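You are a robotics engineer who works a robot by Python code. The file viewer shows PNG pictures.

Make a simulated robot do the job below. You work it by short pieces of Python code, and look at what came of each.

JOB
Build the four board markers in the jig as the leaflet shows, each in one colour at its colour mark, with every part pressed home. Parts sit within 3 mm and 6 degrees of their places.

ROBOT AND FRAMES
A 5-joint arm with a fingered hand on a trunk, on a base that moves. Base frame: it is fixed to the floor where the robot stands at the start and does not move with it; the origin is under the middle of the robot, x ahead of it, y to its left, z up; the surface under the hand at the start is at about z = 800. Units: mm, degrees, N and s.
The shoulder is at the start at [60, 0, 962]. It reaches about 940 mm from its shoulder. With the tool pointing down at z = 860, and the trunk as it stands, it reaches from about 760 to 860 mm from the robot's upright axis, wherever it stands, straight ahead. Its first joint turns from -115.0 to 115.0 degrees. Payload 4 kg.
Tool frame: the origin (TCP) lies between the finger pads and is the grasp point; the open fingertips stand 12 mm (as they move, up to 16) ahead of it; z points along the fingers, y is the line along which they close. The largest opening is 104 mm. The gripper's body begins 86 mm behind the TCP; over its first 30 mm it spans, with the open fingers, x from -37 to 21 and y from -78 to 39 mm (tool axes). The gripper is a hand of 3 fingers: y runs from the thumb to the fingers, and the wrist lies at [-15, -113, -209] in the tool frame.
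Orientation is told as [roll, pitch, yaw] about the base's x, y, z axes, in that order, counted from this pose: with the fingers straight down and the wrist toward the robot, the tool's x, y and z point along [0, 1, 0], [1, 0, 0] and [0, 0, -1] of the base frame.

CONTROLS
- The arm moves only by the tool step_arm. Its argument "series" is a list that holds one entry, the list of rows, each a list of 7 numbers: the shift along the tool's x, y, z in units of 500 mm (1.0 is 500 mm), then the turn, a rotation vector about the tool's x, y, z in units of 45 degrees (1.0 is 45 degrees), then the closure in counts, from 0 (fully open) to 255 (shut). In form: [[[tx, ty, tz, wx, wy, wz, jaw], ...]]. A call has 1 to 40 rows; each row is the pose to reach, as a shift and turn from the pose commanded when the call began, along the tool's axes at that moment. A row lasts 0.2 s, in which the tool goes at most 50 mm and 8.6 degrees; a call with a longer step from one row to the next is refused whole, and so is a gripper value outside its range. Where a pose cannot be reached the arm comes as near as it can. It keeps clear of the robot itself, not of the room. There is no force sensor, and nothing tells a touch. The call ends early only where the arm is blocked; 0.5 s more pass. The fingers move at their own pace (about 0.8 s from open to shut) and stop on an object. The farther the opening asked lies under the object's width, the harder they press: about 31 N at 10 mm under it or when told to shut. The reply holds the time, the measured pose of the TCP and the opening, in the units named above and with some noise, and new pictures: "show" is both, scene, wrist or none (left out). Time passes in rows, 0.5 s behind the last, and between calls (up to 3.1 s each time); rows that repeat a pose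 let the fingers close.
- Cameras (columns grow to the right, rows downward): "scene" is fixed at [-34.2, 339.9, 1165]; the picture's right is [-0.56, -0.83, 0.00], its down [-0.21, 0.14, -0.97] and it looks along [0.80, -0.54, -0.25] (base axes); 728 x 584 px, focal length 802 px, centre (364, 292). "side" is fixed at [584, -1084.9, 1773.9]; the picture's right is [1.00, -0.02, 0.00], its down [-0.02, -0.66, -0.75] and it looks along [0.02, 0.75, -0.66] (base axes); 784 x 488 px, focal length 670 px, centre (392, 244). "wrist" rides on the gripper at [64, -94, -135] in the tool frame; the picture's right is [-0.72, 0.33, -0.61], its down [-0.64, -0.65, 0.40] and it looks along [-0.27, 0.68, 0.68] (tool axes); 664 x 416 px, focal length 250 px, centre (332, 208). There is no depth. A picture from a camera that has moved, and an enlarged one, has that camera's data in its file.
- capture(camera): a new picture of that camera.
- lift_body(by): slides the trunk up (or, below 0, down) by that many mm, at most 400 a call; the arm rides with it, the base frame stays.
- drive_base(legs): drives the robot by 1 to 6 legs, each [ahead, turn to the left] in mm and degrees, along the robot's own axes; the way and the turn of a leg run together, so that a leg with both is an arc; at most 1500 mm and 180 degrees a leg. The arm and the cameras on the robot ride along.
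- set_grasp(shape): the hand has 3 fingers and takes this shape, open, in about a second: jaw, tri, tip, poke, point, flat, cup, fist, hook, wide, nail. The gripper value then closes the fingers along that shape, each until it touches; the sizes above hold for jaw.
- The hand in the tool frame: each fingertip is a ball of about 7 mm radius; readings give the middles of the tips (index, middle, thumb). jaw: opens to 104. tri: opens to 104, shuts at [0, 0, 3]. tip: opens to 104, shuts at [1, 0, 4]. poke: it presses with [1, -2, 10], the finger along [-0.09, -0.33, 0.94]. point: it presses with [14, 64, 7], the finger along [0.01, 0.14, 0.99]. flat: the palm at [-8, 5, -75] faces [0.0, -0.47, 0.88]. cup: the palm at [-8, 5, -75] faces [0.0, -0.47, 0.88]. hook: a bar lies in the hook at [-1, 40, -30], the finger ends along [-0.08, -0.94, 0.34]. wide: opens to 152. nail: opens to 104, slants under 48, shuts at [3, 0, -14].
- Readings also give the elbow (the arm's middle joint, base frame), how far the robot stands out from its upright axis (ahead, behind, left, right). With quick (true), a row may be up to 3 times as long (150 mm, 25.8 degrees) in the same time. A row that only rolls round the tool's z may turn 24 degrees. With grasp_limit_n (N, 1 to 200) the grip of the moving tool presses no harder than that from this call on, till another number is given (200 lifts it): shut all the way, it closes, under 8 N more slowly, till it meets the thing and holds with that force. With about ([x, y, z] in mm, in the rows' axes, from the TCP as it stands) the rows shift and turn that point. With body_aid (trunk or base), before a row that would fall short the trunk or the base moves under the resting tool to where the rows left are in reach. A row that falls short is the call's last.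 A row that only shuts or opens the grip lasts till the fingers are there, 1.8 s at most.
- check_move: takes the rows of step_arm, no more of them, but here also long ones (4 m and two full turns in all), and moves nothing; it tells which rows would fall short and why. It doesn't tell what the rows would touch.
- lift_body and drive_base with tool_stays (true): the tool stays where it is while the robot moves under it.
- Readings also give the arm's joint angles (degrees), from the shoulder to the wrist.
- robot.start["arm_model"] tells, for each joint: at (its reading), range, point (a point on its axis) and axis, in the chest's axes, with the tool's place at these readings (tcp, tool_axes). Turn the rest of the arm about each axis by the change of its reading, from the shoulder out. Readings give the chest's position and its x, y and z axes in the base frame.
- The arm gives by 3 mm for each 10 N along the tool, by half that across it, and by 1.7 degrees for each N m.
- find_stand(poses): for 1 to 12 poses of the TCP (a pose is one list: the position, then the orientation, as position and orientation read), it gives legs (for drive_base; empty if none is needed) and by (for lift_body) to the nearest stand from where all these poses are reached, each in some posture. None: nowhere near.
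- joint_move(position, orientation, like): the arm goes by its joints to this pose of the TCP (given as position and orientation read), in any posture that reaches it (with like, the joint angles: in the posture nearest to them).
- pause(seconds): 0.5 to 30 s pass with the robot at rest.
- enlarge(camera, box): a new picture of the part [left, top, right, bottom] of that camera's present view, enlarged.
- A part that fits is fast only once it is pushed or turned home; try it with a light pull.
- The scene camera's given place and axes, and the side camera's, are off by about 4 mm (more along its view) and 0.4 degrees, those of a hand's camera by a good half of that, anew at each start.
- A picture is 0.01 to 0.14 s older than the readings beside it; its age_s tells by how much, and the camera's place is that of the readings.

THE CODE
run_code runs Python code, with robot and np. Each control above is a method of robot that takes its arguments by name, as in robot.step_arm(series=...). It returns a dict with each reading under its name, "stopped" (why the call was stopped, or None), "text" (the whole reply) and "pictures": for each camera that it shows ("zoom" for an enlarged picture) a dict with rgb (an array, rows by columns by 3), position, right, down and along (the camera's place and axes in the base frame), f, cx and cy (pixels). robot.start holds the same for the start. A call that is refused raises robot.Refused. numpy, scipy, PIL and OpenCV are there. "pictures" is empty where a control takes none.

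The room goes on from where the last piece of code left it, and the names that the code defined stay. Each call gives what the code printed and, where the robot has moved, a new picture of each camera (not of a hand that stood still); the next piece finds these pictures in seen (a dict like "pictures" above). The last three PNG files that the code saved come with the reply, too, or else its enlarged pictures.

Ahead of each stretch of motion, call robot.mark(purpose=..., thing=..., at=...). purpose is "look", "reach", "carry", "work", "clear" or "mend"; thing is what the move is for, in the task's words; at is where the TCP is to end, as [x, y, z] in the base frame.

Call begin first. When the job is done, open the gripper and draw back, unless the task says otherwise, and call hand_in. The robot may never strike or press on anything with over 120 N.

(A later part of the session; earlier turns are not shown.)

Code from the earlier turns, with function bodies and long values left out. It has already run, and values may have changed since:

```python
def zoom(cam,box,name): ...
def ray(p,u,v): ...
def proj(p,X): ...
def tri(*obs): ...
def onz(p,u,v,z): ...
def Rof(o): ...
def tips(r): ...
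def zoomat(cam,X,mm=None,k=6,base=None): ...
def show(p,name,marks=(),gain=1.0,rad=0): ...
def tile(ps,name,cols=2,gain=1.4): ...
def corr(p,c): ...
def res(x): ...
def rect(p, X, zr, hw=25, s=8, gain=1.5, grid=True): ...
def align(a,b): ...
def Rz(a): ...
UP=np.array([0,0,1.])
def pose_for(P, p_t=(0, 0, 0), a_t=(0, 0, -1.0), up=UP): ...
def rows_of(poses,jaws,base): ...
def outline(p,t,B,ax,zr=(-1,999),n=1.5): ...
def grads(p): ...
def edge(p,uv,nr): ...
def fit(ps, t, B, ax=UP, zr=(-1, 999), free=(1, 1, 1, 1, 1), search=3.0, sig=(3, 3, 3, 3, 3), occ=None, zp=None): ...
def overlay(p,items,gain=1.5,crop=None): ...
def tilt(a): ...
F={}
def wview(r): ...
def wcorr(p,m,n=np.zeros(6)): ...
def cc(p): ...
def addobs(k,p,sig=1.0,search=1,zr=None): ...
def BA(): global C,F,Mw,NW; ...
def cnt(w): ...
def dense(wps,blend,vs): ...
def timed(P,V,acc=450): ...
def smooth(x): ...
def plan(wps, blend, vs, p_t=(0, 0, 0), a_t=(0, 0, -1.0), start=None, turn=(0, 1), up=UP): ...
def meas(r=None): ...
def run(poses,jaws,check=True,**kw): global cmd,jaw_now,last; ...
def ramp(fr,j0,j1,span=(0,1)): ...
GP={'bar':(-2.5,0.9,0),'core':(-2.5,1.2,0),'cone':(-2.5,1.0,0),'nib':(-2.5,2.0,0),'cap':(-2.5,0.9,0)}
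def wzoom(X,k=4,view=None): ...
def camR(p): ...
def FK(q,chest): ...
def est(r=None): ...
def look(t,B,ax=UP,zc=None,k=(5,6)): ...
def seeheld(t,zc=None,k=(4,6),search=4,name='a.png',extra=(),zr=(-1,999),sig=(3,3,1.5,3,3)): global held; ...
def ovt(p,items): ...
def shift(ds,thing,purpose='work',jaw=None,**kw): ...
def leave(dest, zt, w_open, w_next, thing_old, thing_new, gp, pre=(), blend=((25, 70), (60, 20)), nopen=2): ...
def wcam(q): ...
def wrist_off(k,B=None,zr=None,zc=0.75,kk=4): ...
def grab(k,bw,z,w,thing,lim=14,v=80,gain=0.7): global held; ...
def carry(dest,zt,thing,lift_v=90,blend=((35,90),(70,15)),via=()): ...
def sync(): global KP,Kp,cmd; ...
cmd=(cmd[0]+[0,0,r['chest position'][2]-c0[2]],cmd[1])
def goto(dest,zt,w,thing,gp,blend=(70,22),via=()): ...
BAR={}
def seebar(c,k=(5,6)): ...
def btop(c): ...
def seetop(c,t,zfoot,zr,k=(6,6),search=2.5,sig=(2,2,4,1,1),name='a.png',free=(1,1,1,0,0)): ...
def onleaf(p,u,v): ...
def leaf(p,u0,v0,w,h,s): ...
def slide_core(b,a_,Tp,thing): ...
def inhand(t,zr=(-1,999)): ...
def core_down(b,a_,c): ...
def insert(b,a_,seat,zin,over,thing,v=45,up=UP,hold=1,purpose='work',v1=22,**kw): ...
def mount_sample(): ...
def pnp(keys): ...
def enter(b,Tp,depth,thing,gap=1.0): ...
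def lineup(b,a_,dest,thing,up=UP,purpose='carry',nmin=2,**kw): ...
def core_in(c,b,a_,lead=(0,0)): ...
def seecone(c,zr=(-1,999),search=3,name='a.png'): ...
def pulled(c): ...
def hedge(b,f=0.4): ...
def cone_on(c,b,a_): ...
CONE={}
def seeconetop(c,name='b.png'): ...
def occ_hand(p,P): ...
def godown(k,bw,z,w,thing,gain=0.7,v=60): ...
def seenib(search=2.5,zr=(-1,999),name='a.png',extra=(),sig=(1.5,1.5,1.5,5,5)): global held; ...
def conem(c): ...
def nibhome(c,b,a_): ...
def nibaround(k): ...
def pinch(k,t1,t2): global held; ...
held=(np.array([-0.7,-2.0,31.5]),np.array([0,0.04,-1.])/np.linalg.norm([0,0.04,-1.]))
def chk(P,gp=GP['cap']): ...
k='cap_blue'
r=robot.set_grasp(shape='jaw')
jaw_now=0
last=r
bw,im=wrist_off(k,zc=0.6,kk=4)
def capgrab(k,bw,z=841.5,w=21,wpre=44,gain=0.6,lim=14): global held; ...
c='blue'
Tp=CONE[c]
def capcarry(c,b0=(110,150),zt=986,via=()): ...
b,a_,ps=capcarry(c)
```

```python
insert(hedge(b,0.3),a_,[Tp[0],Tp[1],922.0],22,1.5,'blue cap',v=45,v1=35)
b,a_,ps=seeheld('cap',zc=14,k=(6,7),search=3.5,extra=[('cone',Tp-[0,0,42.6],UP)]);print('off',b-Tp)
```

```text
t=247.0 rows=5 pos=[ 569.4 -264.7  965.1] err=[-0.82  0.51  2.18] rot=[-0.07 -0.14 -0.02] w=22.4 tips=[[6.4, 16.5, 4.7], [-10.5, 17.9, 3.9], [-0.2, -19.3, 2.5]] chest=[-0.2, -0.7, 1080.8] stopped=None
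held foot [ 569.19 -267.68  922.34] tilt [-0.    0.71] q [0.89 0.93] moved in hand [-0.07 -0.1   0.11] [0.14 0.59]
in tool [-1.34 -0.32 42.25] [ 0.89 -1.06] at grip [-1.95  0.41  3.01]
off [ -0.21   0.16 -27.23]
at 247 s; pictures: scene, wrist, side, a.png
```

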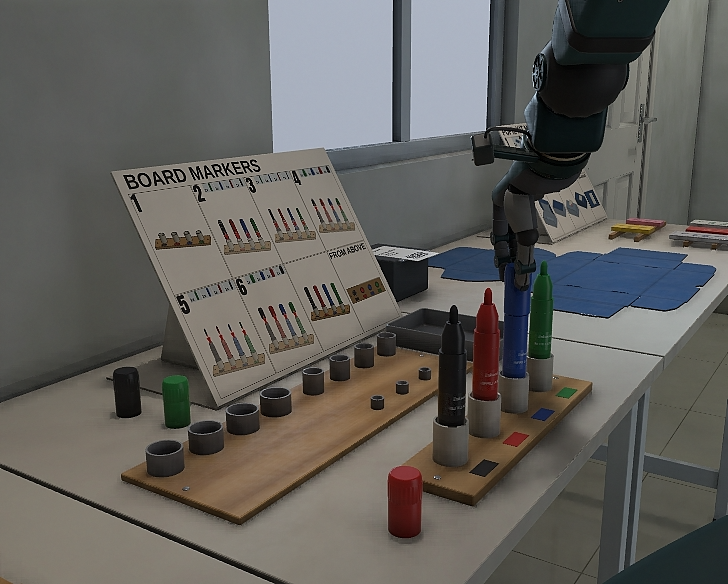

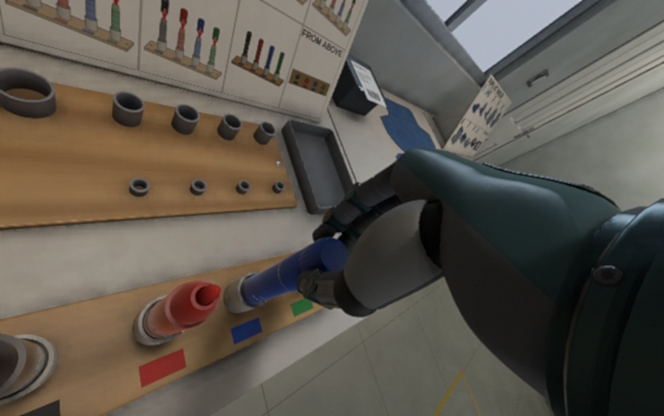

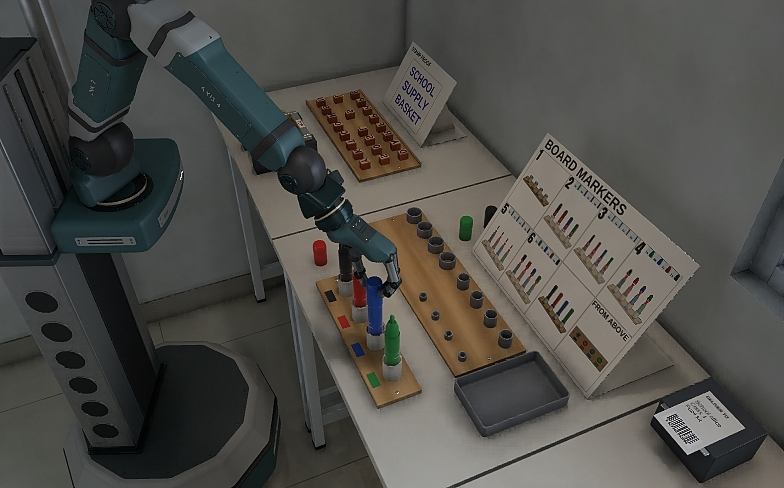

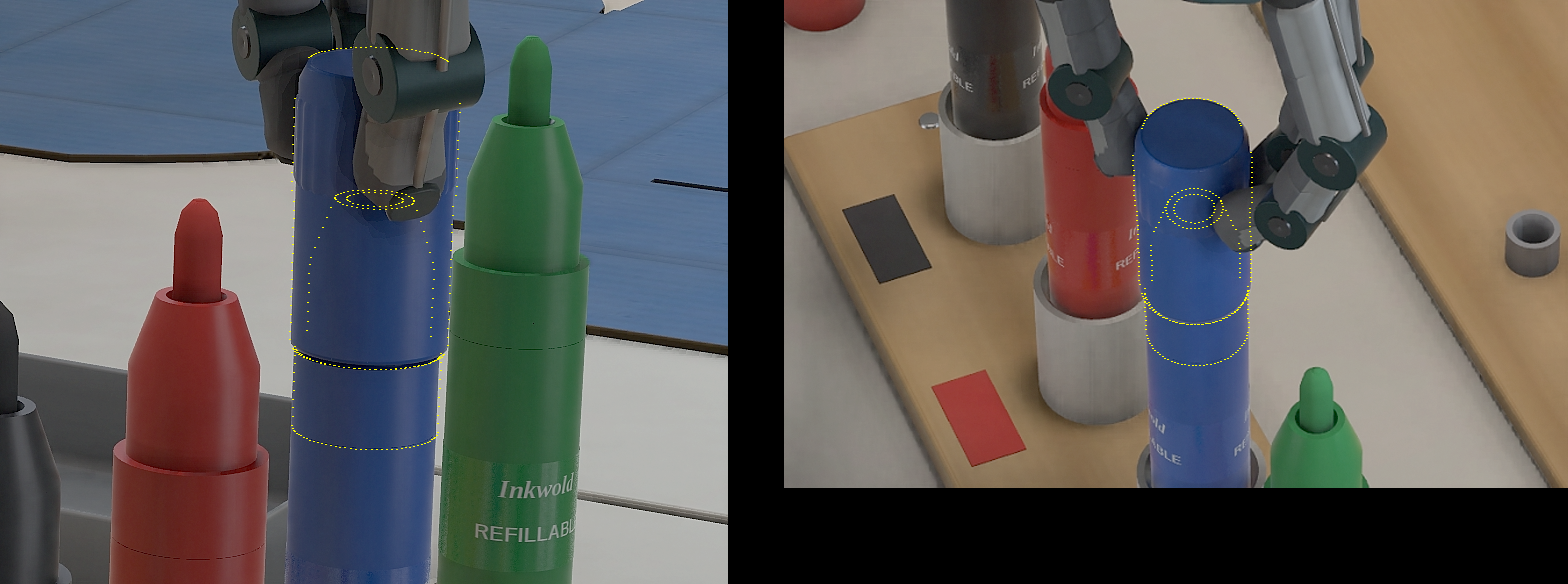

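```python
shift([-2.5,-5],'blue cap')
def seam(c,name='b.png'):
    ps=look('cap',np.array([CONE[c][0],CONE[c][1],922.]),UP,4,(14,14));tile(ps,name,2,1.3)
seam(c)
b,a_,ps=seeheld('cap',zc=14,k=(6,7),search=3.5);print('off',b-Tp)
```

```text
t=247.9 rows=2 pos=[ 569.5 -265.6  959.9] err=[-0.72 -0.39  1.98] rot=[-0.25 -0.27  0.08] w=22.5 tips=[[6.2, 15.4, 4.1], [-10.5, 17.9, 3.9], [-0.2, -19.3, 2.5]] chest=[-0.3, -0.6, 1080.7] stopped=None
held foot [ 568.61 -268.52  922.21] tilt [-0.08  0.22] q [0.94 0.89] moved in hand [-0.96 -0.19  4.41] [ 0.08 -0.63]
in tool [-2.07 -0.96 37.83] [ 1.42 -1.42] at grip [-2.93 -0.1   3.02]
off [ -0.79  -0.68 -27.36]
at 248 s; pictures: scene, wrist, side, b.png, a.png
```

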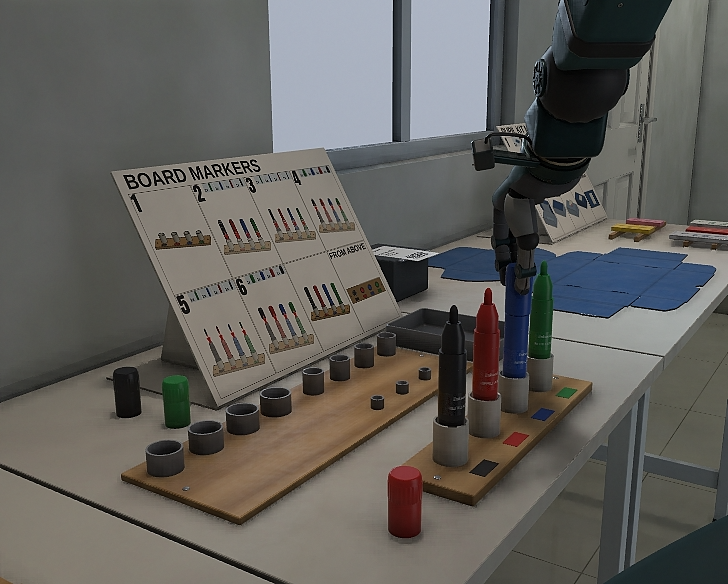

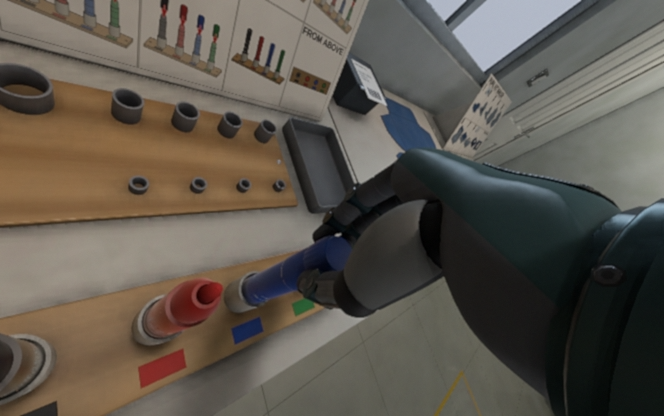

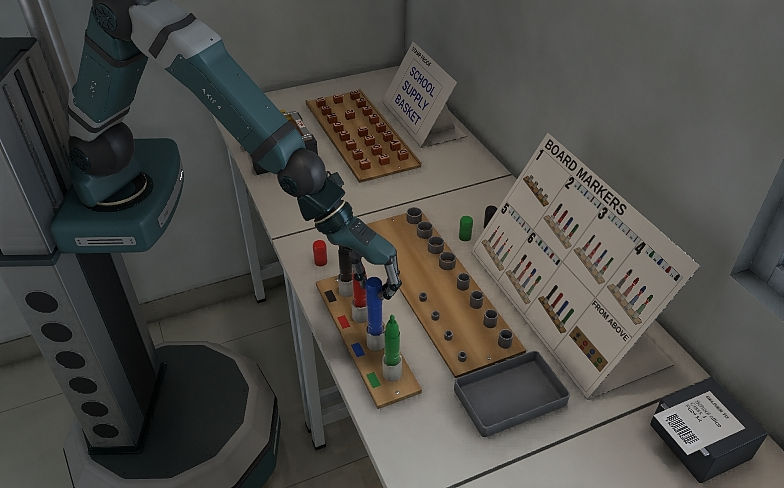

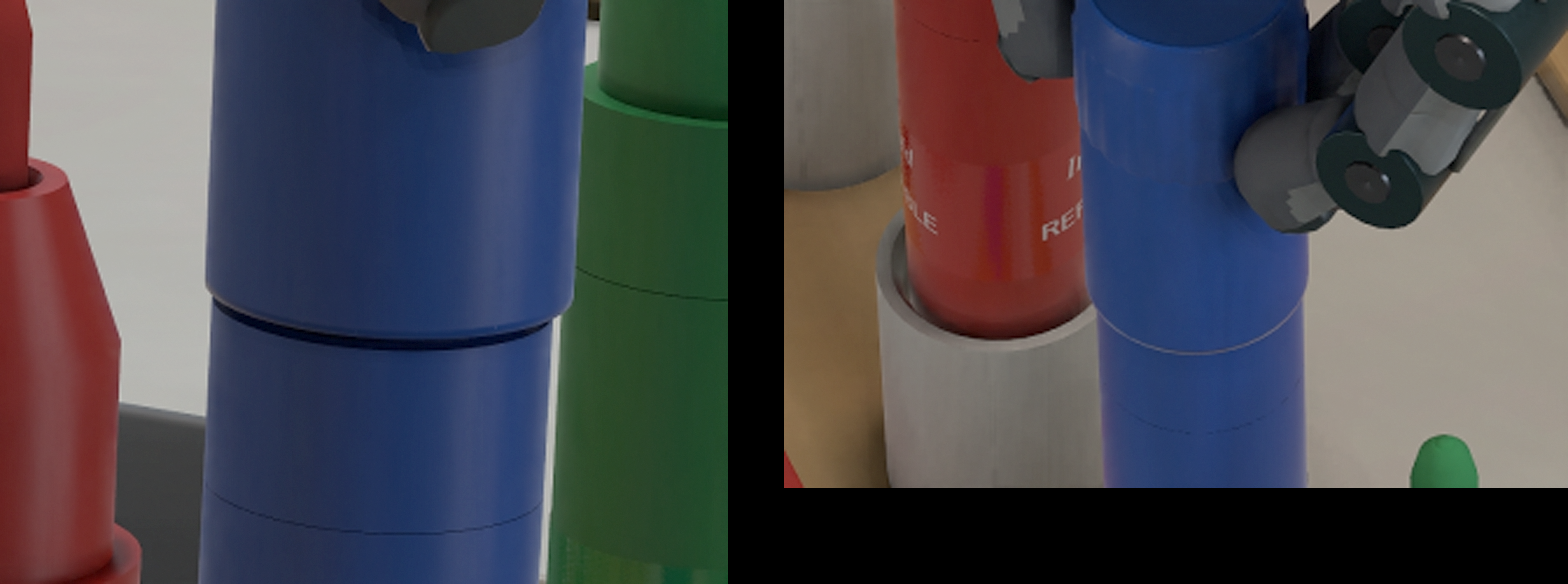

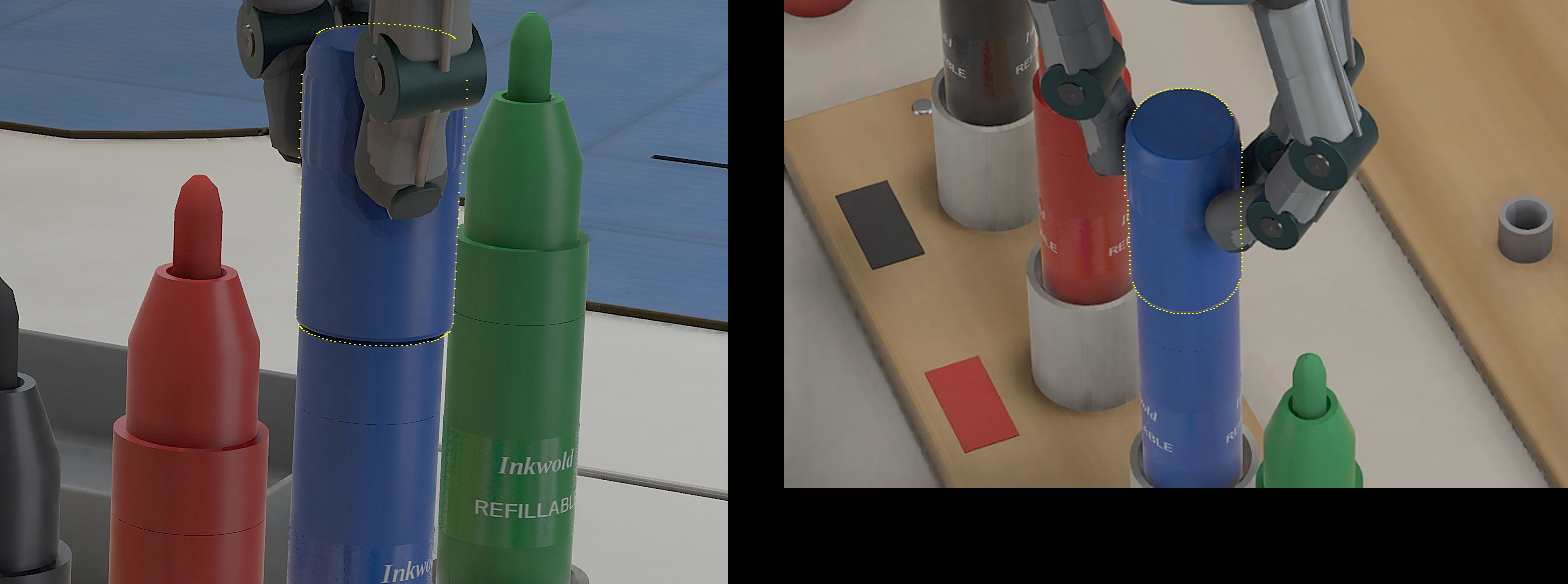

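```python
shift([2.5,7],'blue cap')
seam(c);ps=look('bar',BAR[c][0],zc=85,k=(5,6));tile(ps,'c.png',2,1.6)
b,a_,ps=seeheld('cap',zc=14,k=(6,7),search=3.5);print('off',b-Tp)
```

```text
t=248.8 rows=2 pos=[ 571.1 -266.   964.9] err=[ 0.88 -0.79 -0.02] rot=[-0.16 -0.1   0.18] w=21.8 tips=[[6.3, 17.3, 3.6], [-10.5, 17.9, 3.9], [-0.2, -19.3, 2.5]] chest=[0.2, -0.9, 1080.6] stopped=None
held foot [ 569.68 -268.84  926.05] tilt [-0.35 -0.47] q [0.78 0.95] moved in hand [ 0.07 -0.   -1.01] [-0.45 -0.59]
in tool [-2.01 -0.92 38.84] [ 2.15 -1.29] at grip [-3.36 -0.12  3.03]
off [  0.28  -1.   -23.52]
at 249 s; pictures: scene, wrist, side, b.png, c.png, a.png
```

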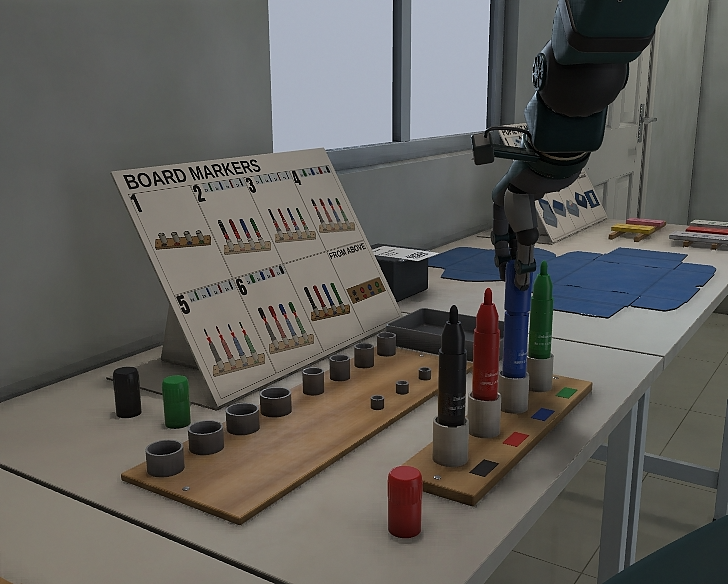

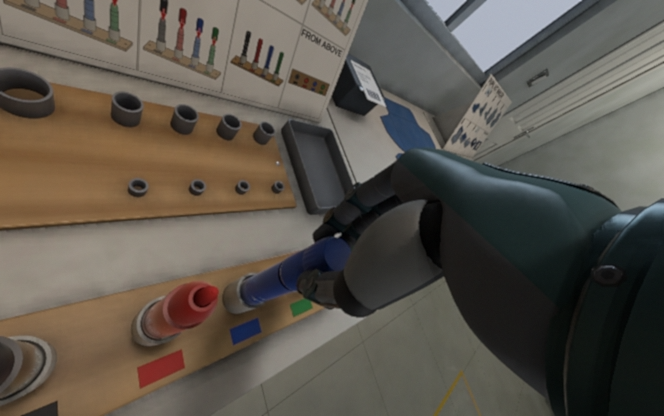

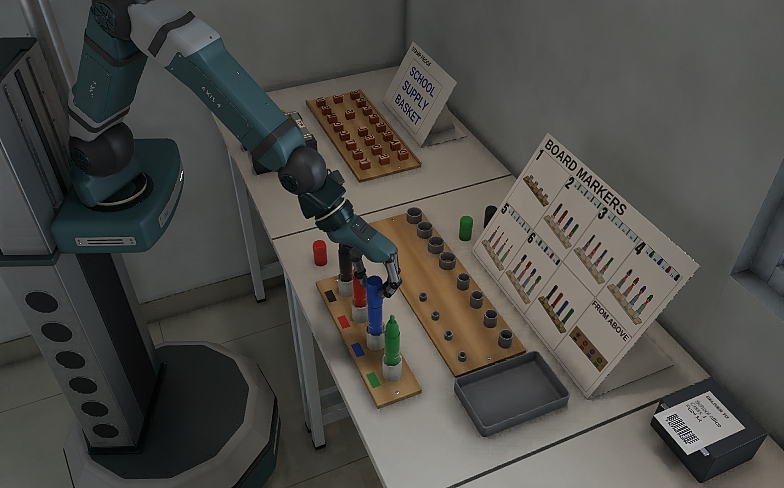

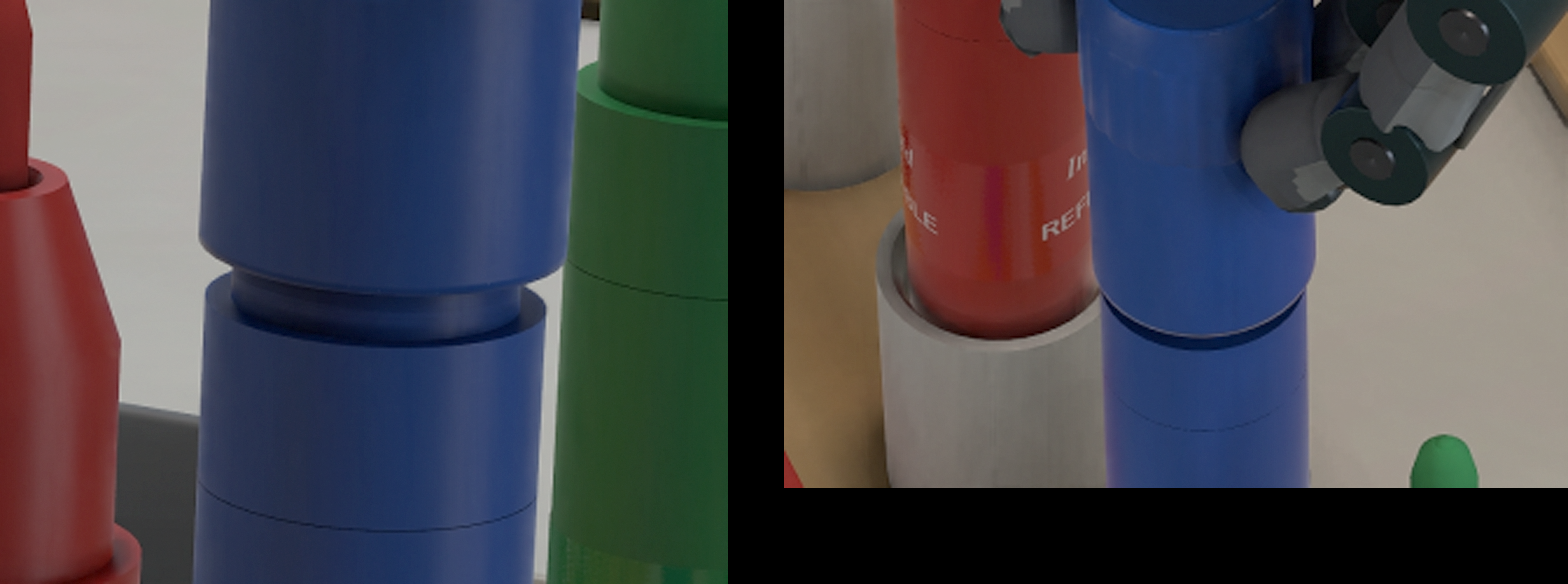

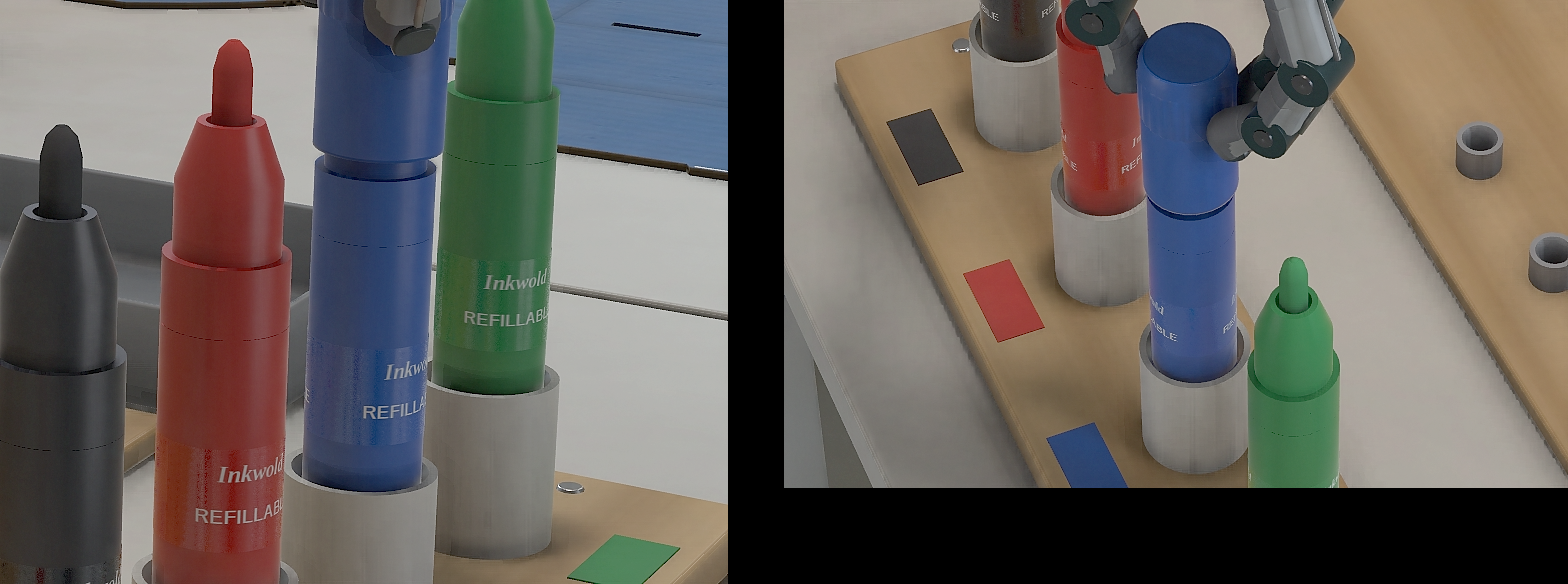

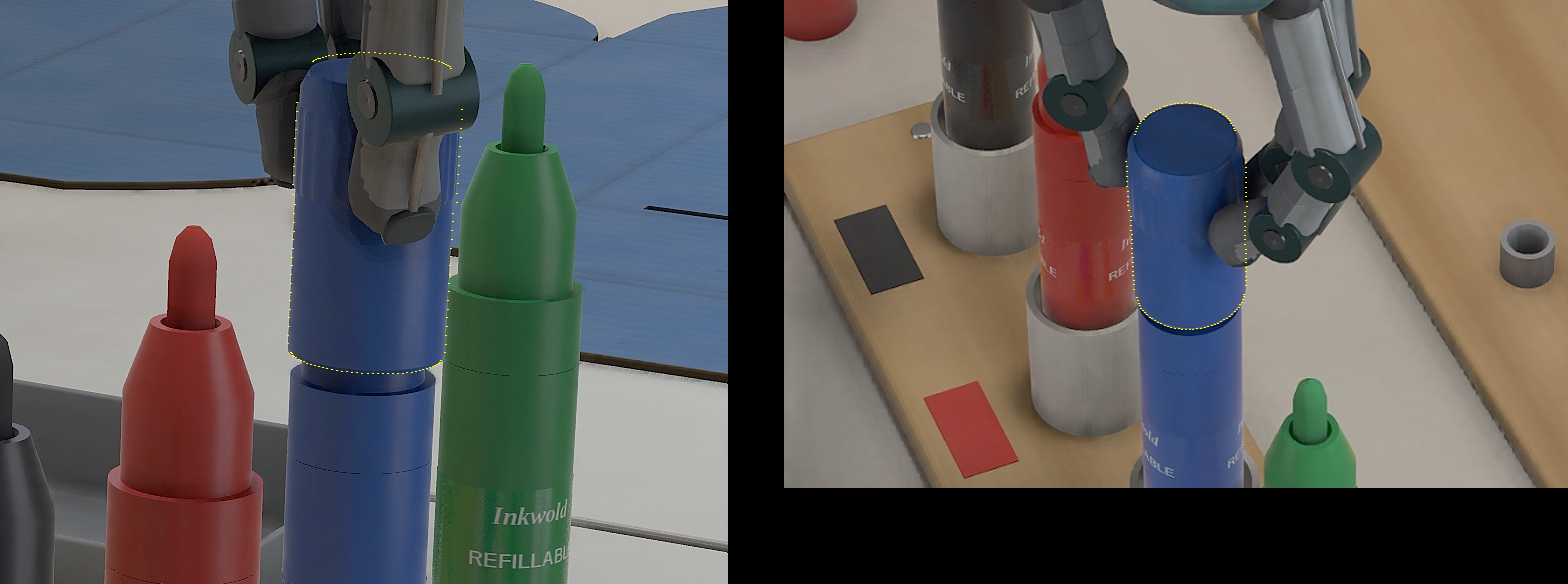

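```python
P=lambda dz:(cmd[0]+np.array([-0.2,0.3,dz]),cmd[1])
rows=[P(-4),P(-4),P(-7),P(-10),P(-12)];robot.mark(purpose='work',thing='blue cap',at=[float(x) for x in rows[-1][0]])
run(rows,[jaw_now]+[cnt(12)]*4,grasp_limit_n=30)
seam(c)
b,a_,ps=seeheld('cap',zc=14,k=(6,7),search=3.5);print('off',b-Tp)
```

```text
t=250.5 rows=5 pos=[ 570.6 -264.   958.6] err=[0.58 0.91 5.68] rot=[-0.29 -0.36  0.08] w=19.1 tips=[[5.8, 16.4, 3.7], [-10.1, 16.8, 3.7], [-0.6, -16.7, 1.8]] chest=[-0.8, 0.0, 1080.5] stopped=None
held foot [ 569.52 -268.58  921.78] tilt [ 0.1  -0.44] q [0.8  0.94] moved in hand [ 0.06 -1.53  2.41] [ 0.77 -0.11]
in tool [-3.41 -0.1  36.49] [ 1.9  -2.03] at grip [-4.52  1.08  3.04]
off [  0.13  -0.74 -27.79]
at 250 s; pictures: scene, wrist, side, b.png, a.png
```

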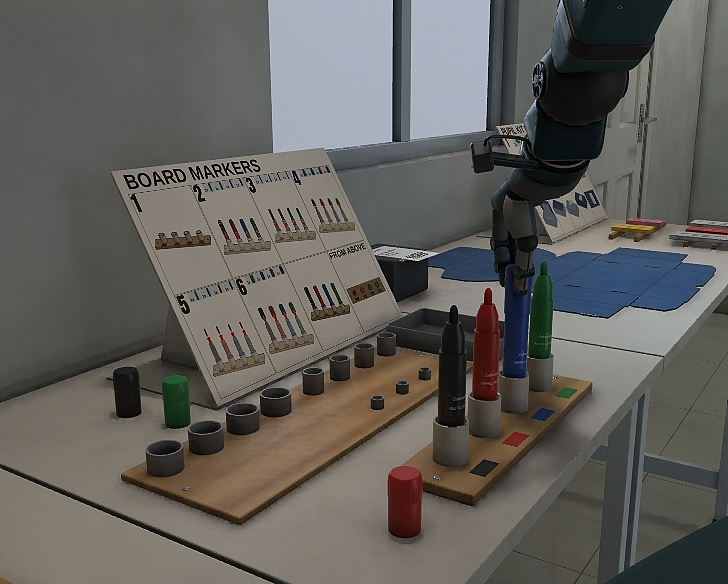

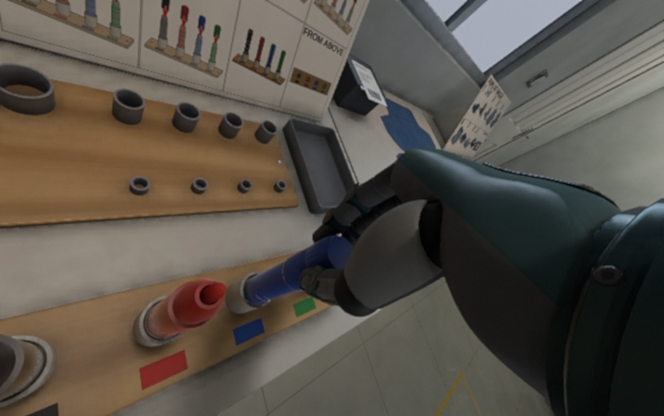

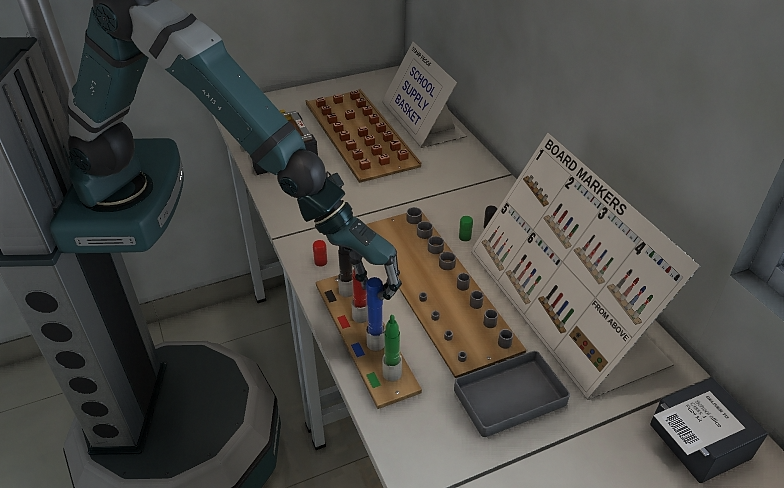

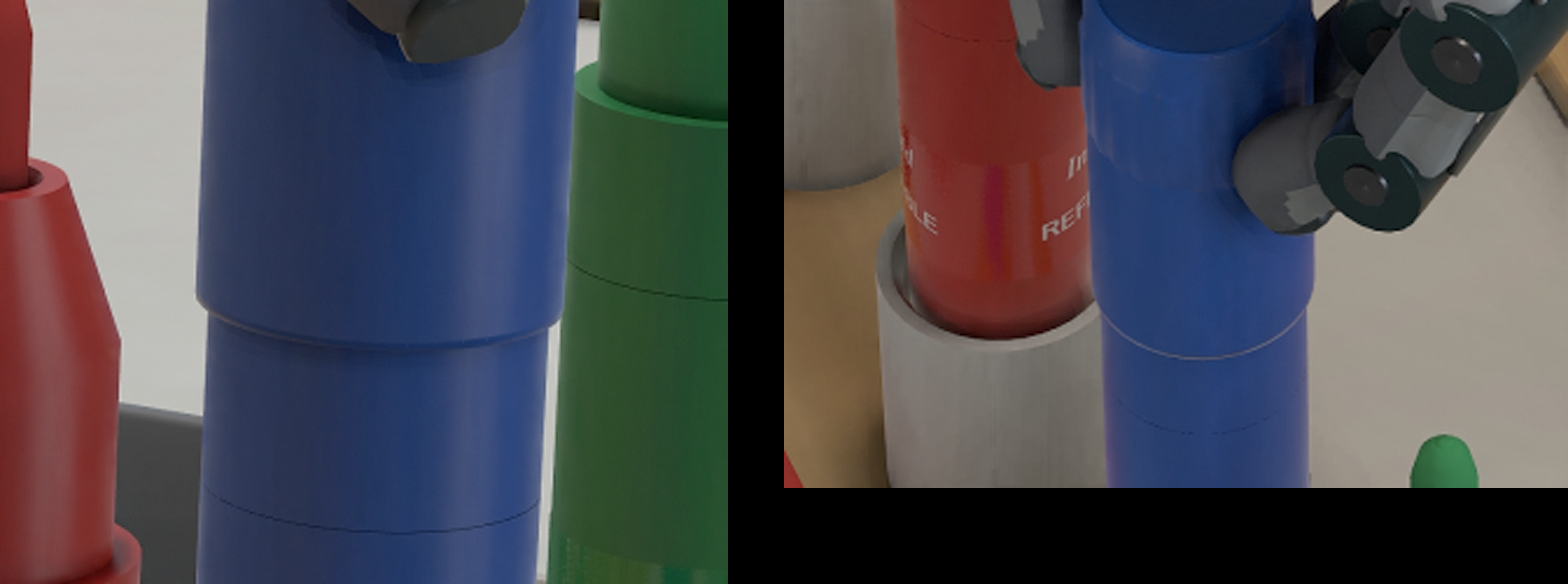

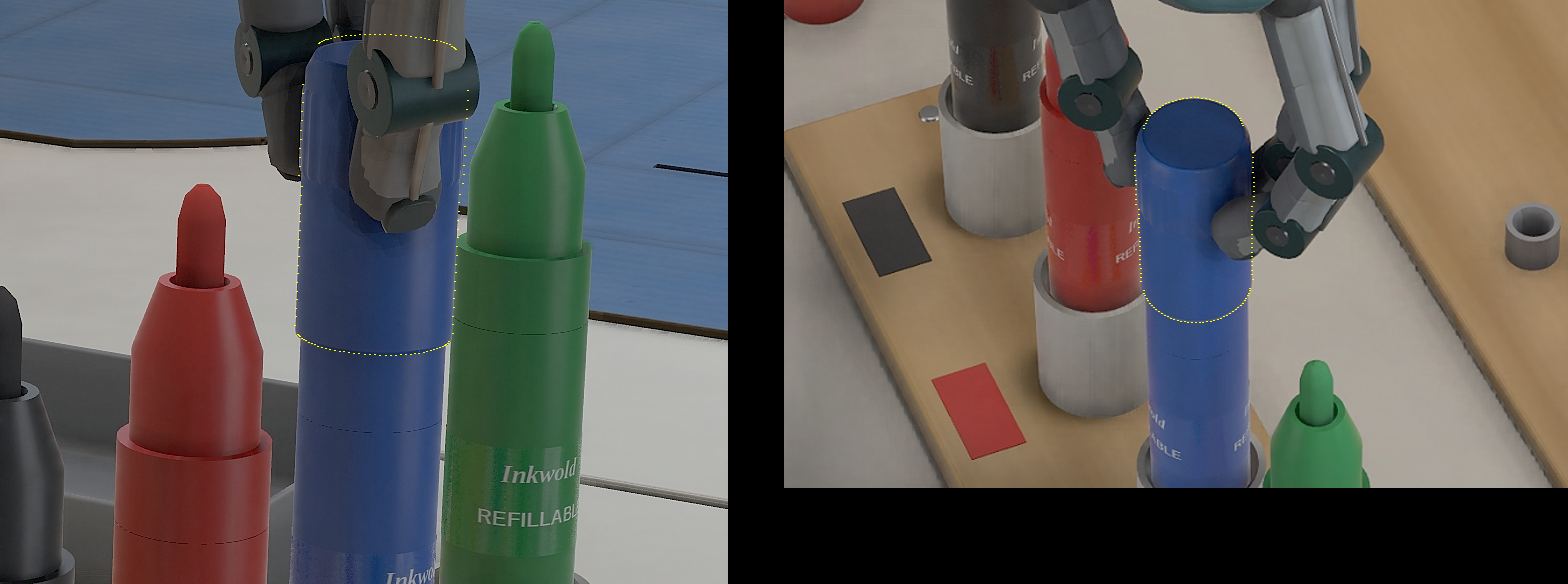

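```python
shift([5.5,10.5],'blue cap',jaw=cnt(18),grasp_limit_n=14)
seam(c)
b,a_,ps=seeheld('cap',zc=14,k=(6,7),search=3.5);print('off',b-Tp)
```

```text
t=251.3 rows=2 pos=[ 570.3 -265.4  961.1] err=[ 0.28 -0.49 -2.32] rot=[-0.11 -0.01  0.08] w=19.7 tips=[[5.8, 16.4, 3.7], [-11.1, 18.1, 3.9], [-0.2, -19.1, 3.0]] chest=[-0.1, -0.3, 1080.7] stopped=None
held foot [ 568.54 -267.81  925.22] tilt [ 0.15 -1.57] q [0.84 0.93] moved in hand [-0.15  1.69 -0.63] [-0.32 -0.97]
in tool [-1.96 -1.02 37.06] [ 2.92 -2.18] at grip [-3.69  0.27  3.07]
off [ -0.86   0.03 -24.35]
at 251 s; pictures: scene, wrist, side, b.png, a.png
```

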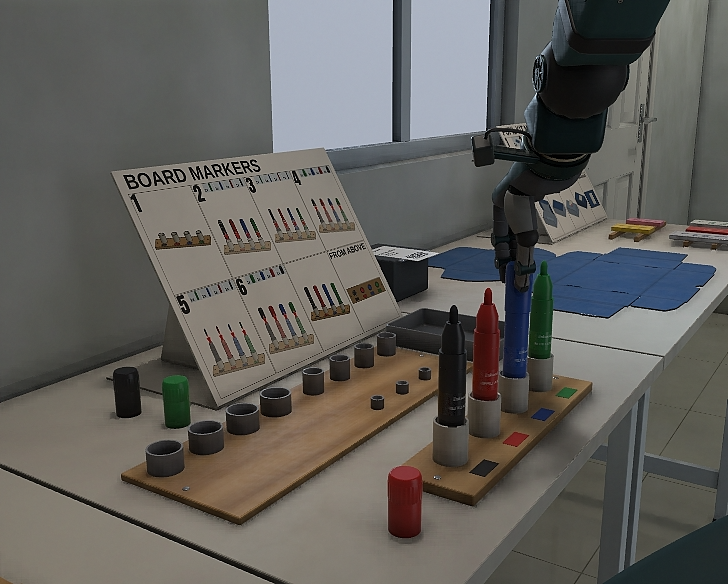

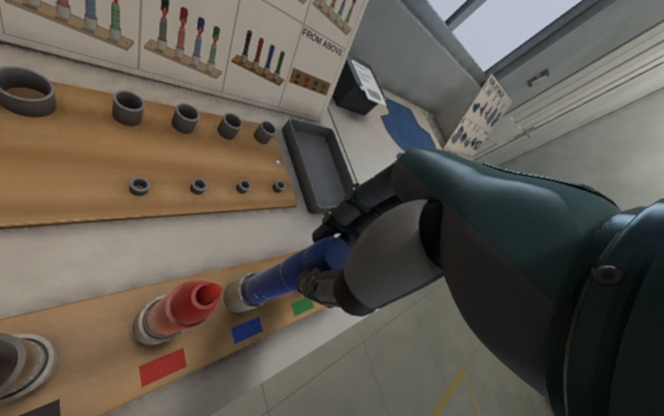

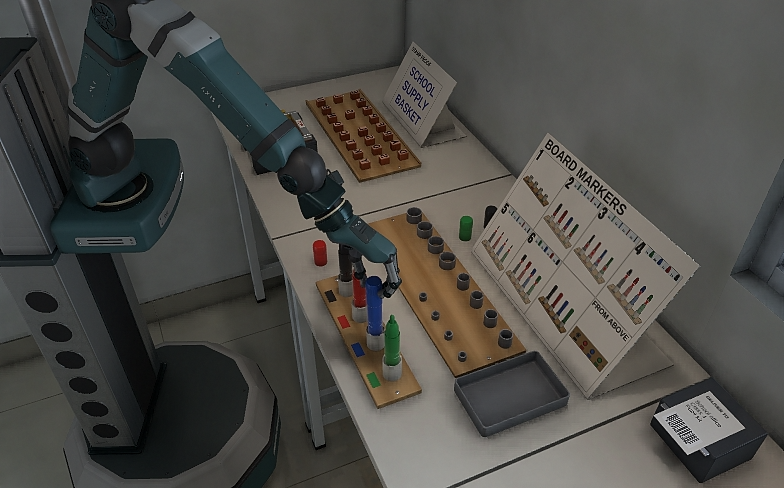

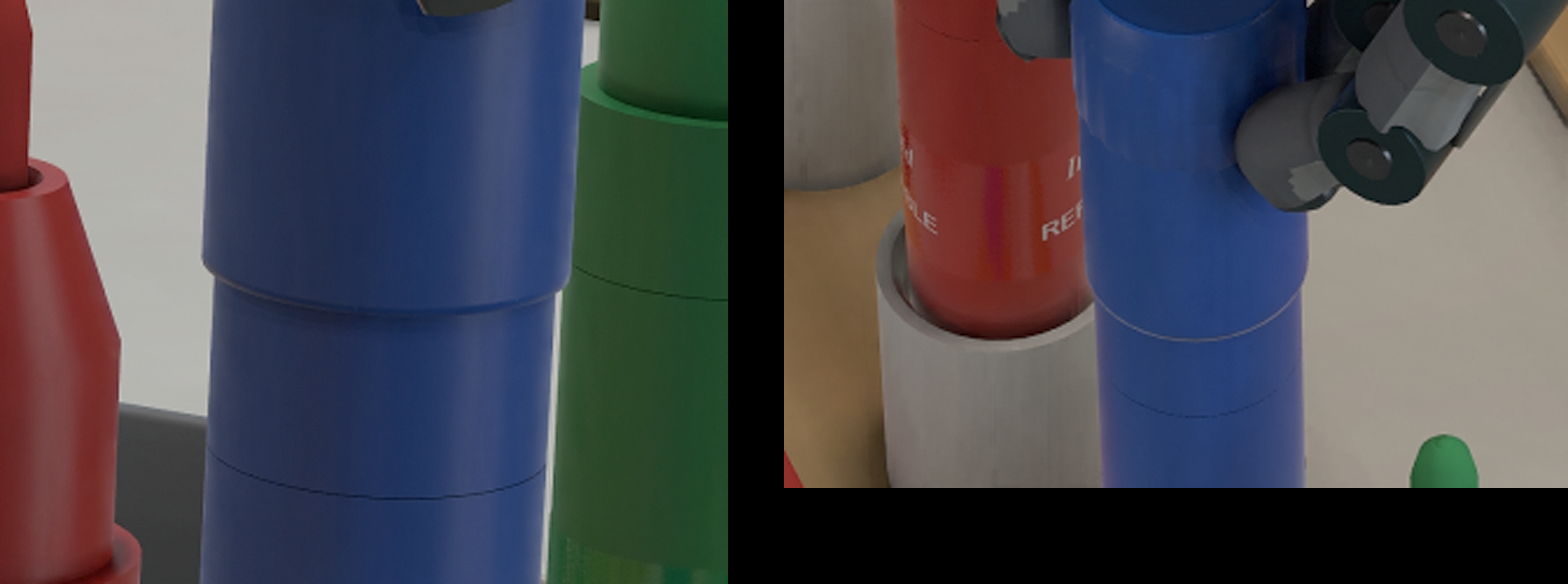

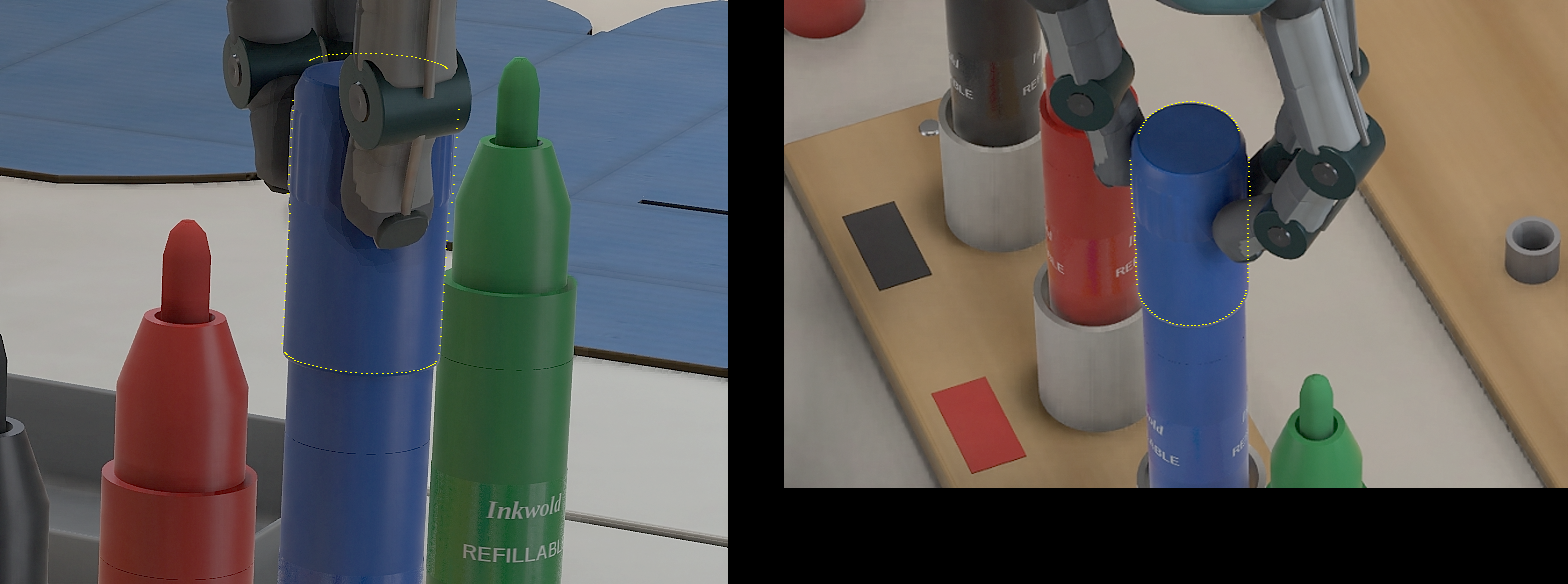

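```python
k='cap_green'
leave([F[k][0],F[k][1],874],1012,46,46,'blue cap','green cap',GP['cap'],pre=(-3.8,),blend=((22,50),(110,100)))
def seecap(c,name='b.png'):
    b,a_,ps=seetop(c,'cap',921.6,(-1,999),k=(6,7),sig=(2,2,3,2,2),free=(1,1,1,1,1),name=name);return b,a_
seecap('blue');seeconetop('green')
bw,im=wrist_off(k,zc=0.6,kk=4);tile([im],'a.png',1,1)
```

```text
t=252.6 rows=2 pos=[ 570.2 -265.   959. ] err=[ 0.18 -0.09 -0.62] rot=[-0.11 -0.01  0.08] w=43.9 tips=[[5.5, 29.5, 5.5], [-11.7, 30.1, 4.7], [-0.7, -31.2, 3.4]] chest=[-0.1, -0.4, 1080.9] stopped=None
t=256.3 rows=16 pos=[766.5  46.3 874.1] err=[-1.82 -0.74  0.1 ] rot=[-0.01  0.2  -0.08] w=44.3 tips=[[5.5, 29.5, 5.5], [-11.7, 30.1, 4.7], [-0.7, -31.2, 3.4]] chest=[0.0, -0.3, 1080.9] stopped=None
sync [-1.95 -1.06  0.32 -0.04  0.2  -0.03] -> [-0.45 -0.19  0.03 -0.    0.02  0.01]
blue cap foot [ 569.22 -267.53  921.37] top [ 569.22 -267.45  974.37] [-0.    0.08] [0.65 0.92]
green cone top [ 598.18 -337.28  949.6 ] [0.6  0.74]
wrist sees cap_green off [-0.35 -1.1  -0.  ] [0.7] in tool [-1.61  1.8  -0.01] mount [  63.88  -95.1  -135.77] [  64.83  -95.65 -136.38]
at 256 s; pictures: scene, wrist, side, b.png, a.png
```

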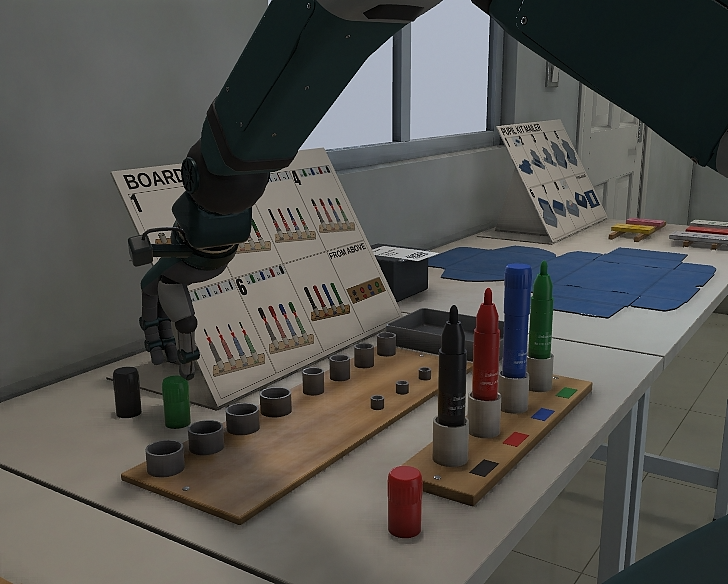

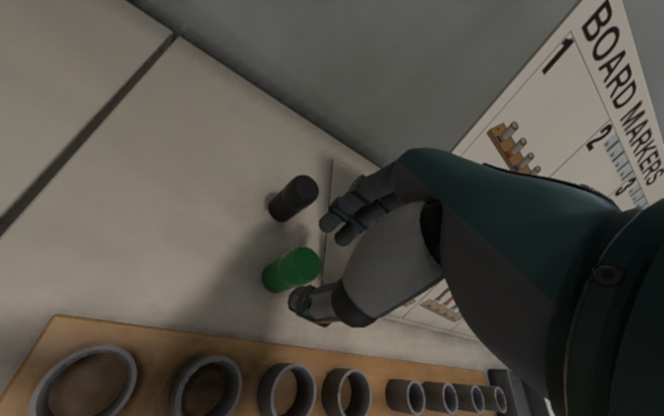

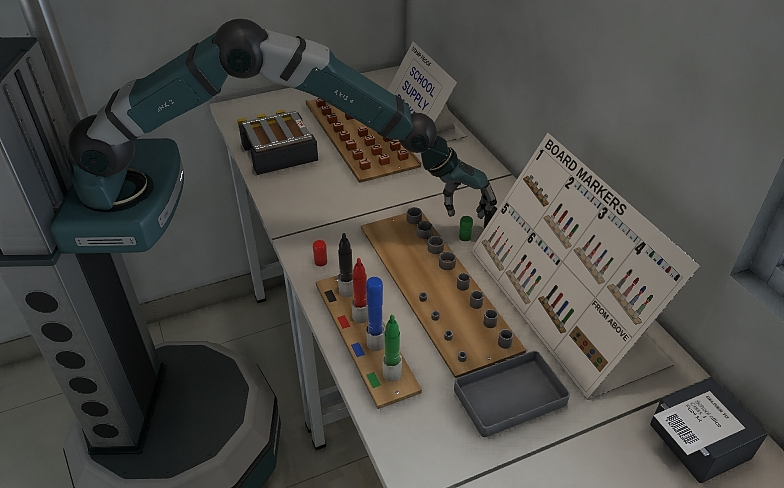

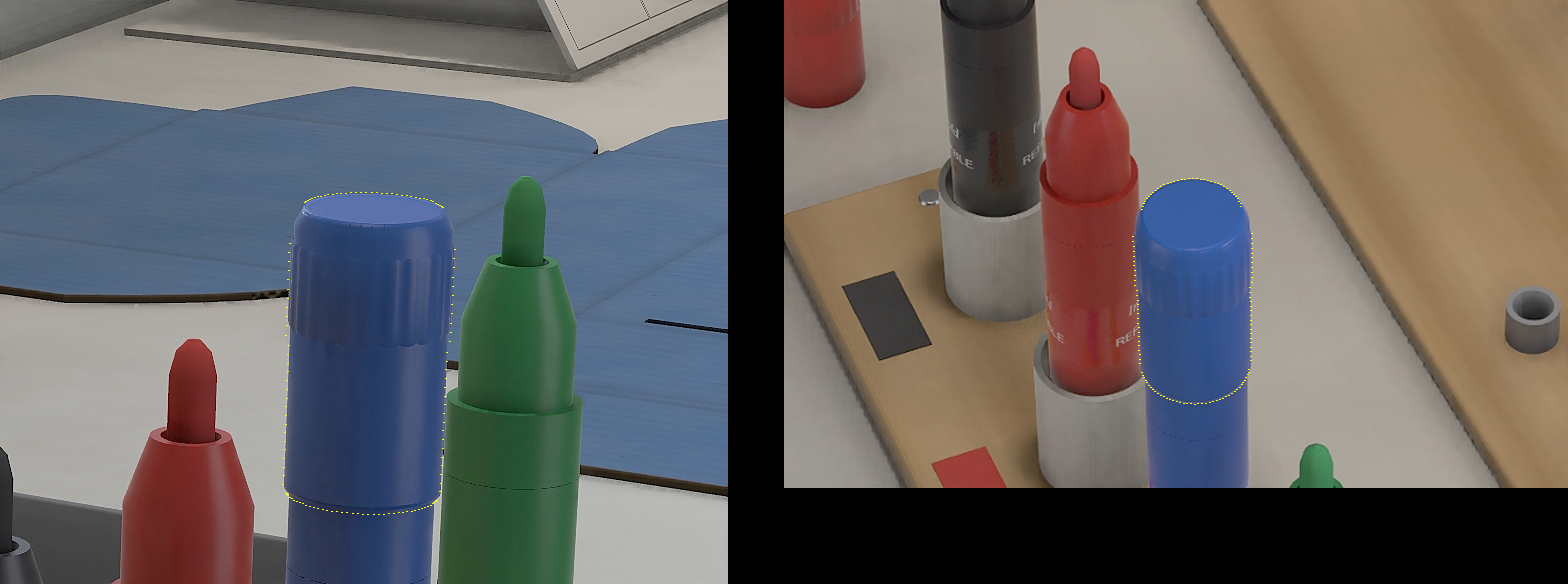

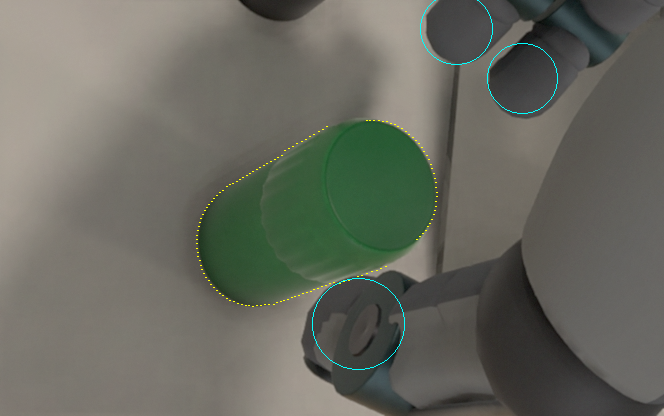

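```python
b,a_,ps=capgrab(k,bw,z=842)
g=held[0]+held[1]*(held[0][2]-3);assert abs(g[0]+1.8)<2 and np.linalg.norm(tilt(a_))<3.5 and last['width']>18
import shutil;shutil.copy('a.png','b.png')
c='green';Tp=CONE[c];b,a_,ps=capcarry(c,b0=(100,140))
```

```text
correction [1.14 0.05]
t=258.9 rows=5 pos=[768.3  46.9 841.8] err=[-0.71 -0.   -0.2 ] rot=[ 0.09  0.2  -0.06] w=20.7 tips=[[6.4, 17.3, 3.9], [-11.2, 15.7, 3.7], [-0.4, -20.0, 3.4]] chest=[0.0, -0.3, 1080.9] stopped=None
held (array([-1.47,  0.2 , 42.13]), array([ 0., -0., -1.]))
held foot [768.13  45.05 800.6 ] tilt [-0.72 -1.03] q [0.72 0.88] moved in hand [-0.46 -0.5   0.64] [-0.72 -1.03]
in tool [-1.96 -0.28 41.49] [0.95 0.96] at grip [-2.59 -0.92  3.01]
t=262.8 rows=17 pos=[ 599.  -335.   999.2] err=[-1.4   0.55  1.76] rot=[-0.01  0.28  0.13] w=19.9 tips=[[6.4, 17.3, 3.9], [-11.1, 16.9, 4.1], [-0.1, -21.1, 2.5]] chest=[-0.1, -0.4, 1080.9] stopped=None
sync [-0.98  0.28  1.97  0.04  0.26  0.11] -> [-0.18  0.09  0.54 -0.02  0.03 -0.  ]
held foot [ 597.56 -337.5   957.38] tilt [2.16 1.27] q [0.85 0.96] moved in hand [ 0.54 -0.53 -0.6 ] [1.9  1.31]
in tool [-2.11  0.48 42.08] [-1.17  0.03] at grip [-1.31  0.45  3.01]
off [-0.62 -0.22  7.78]
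at 263 s; pictures: scene, wrist, side, b.png, a.png
```

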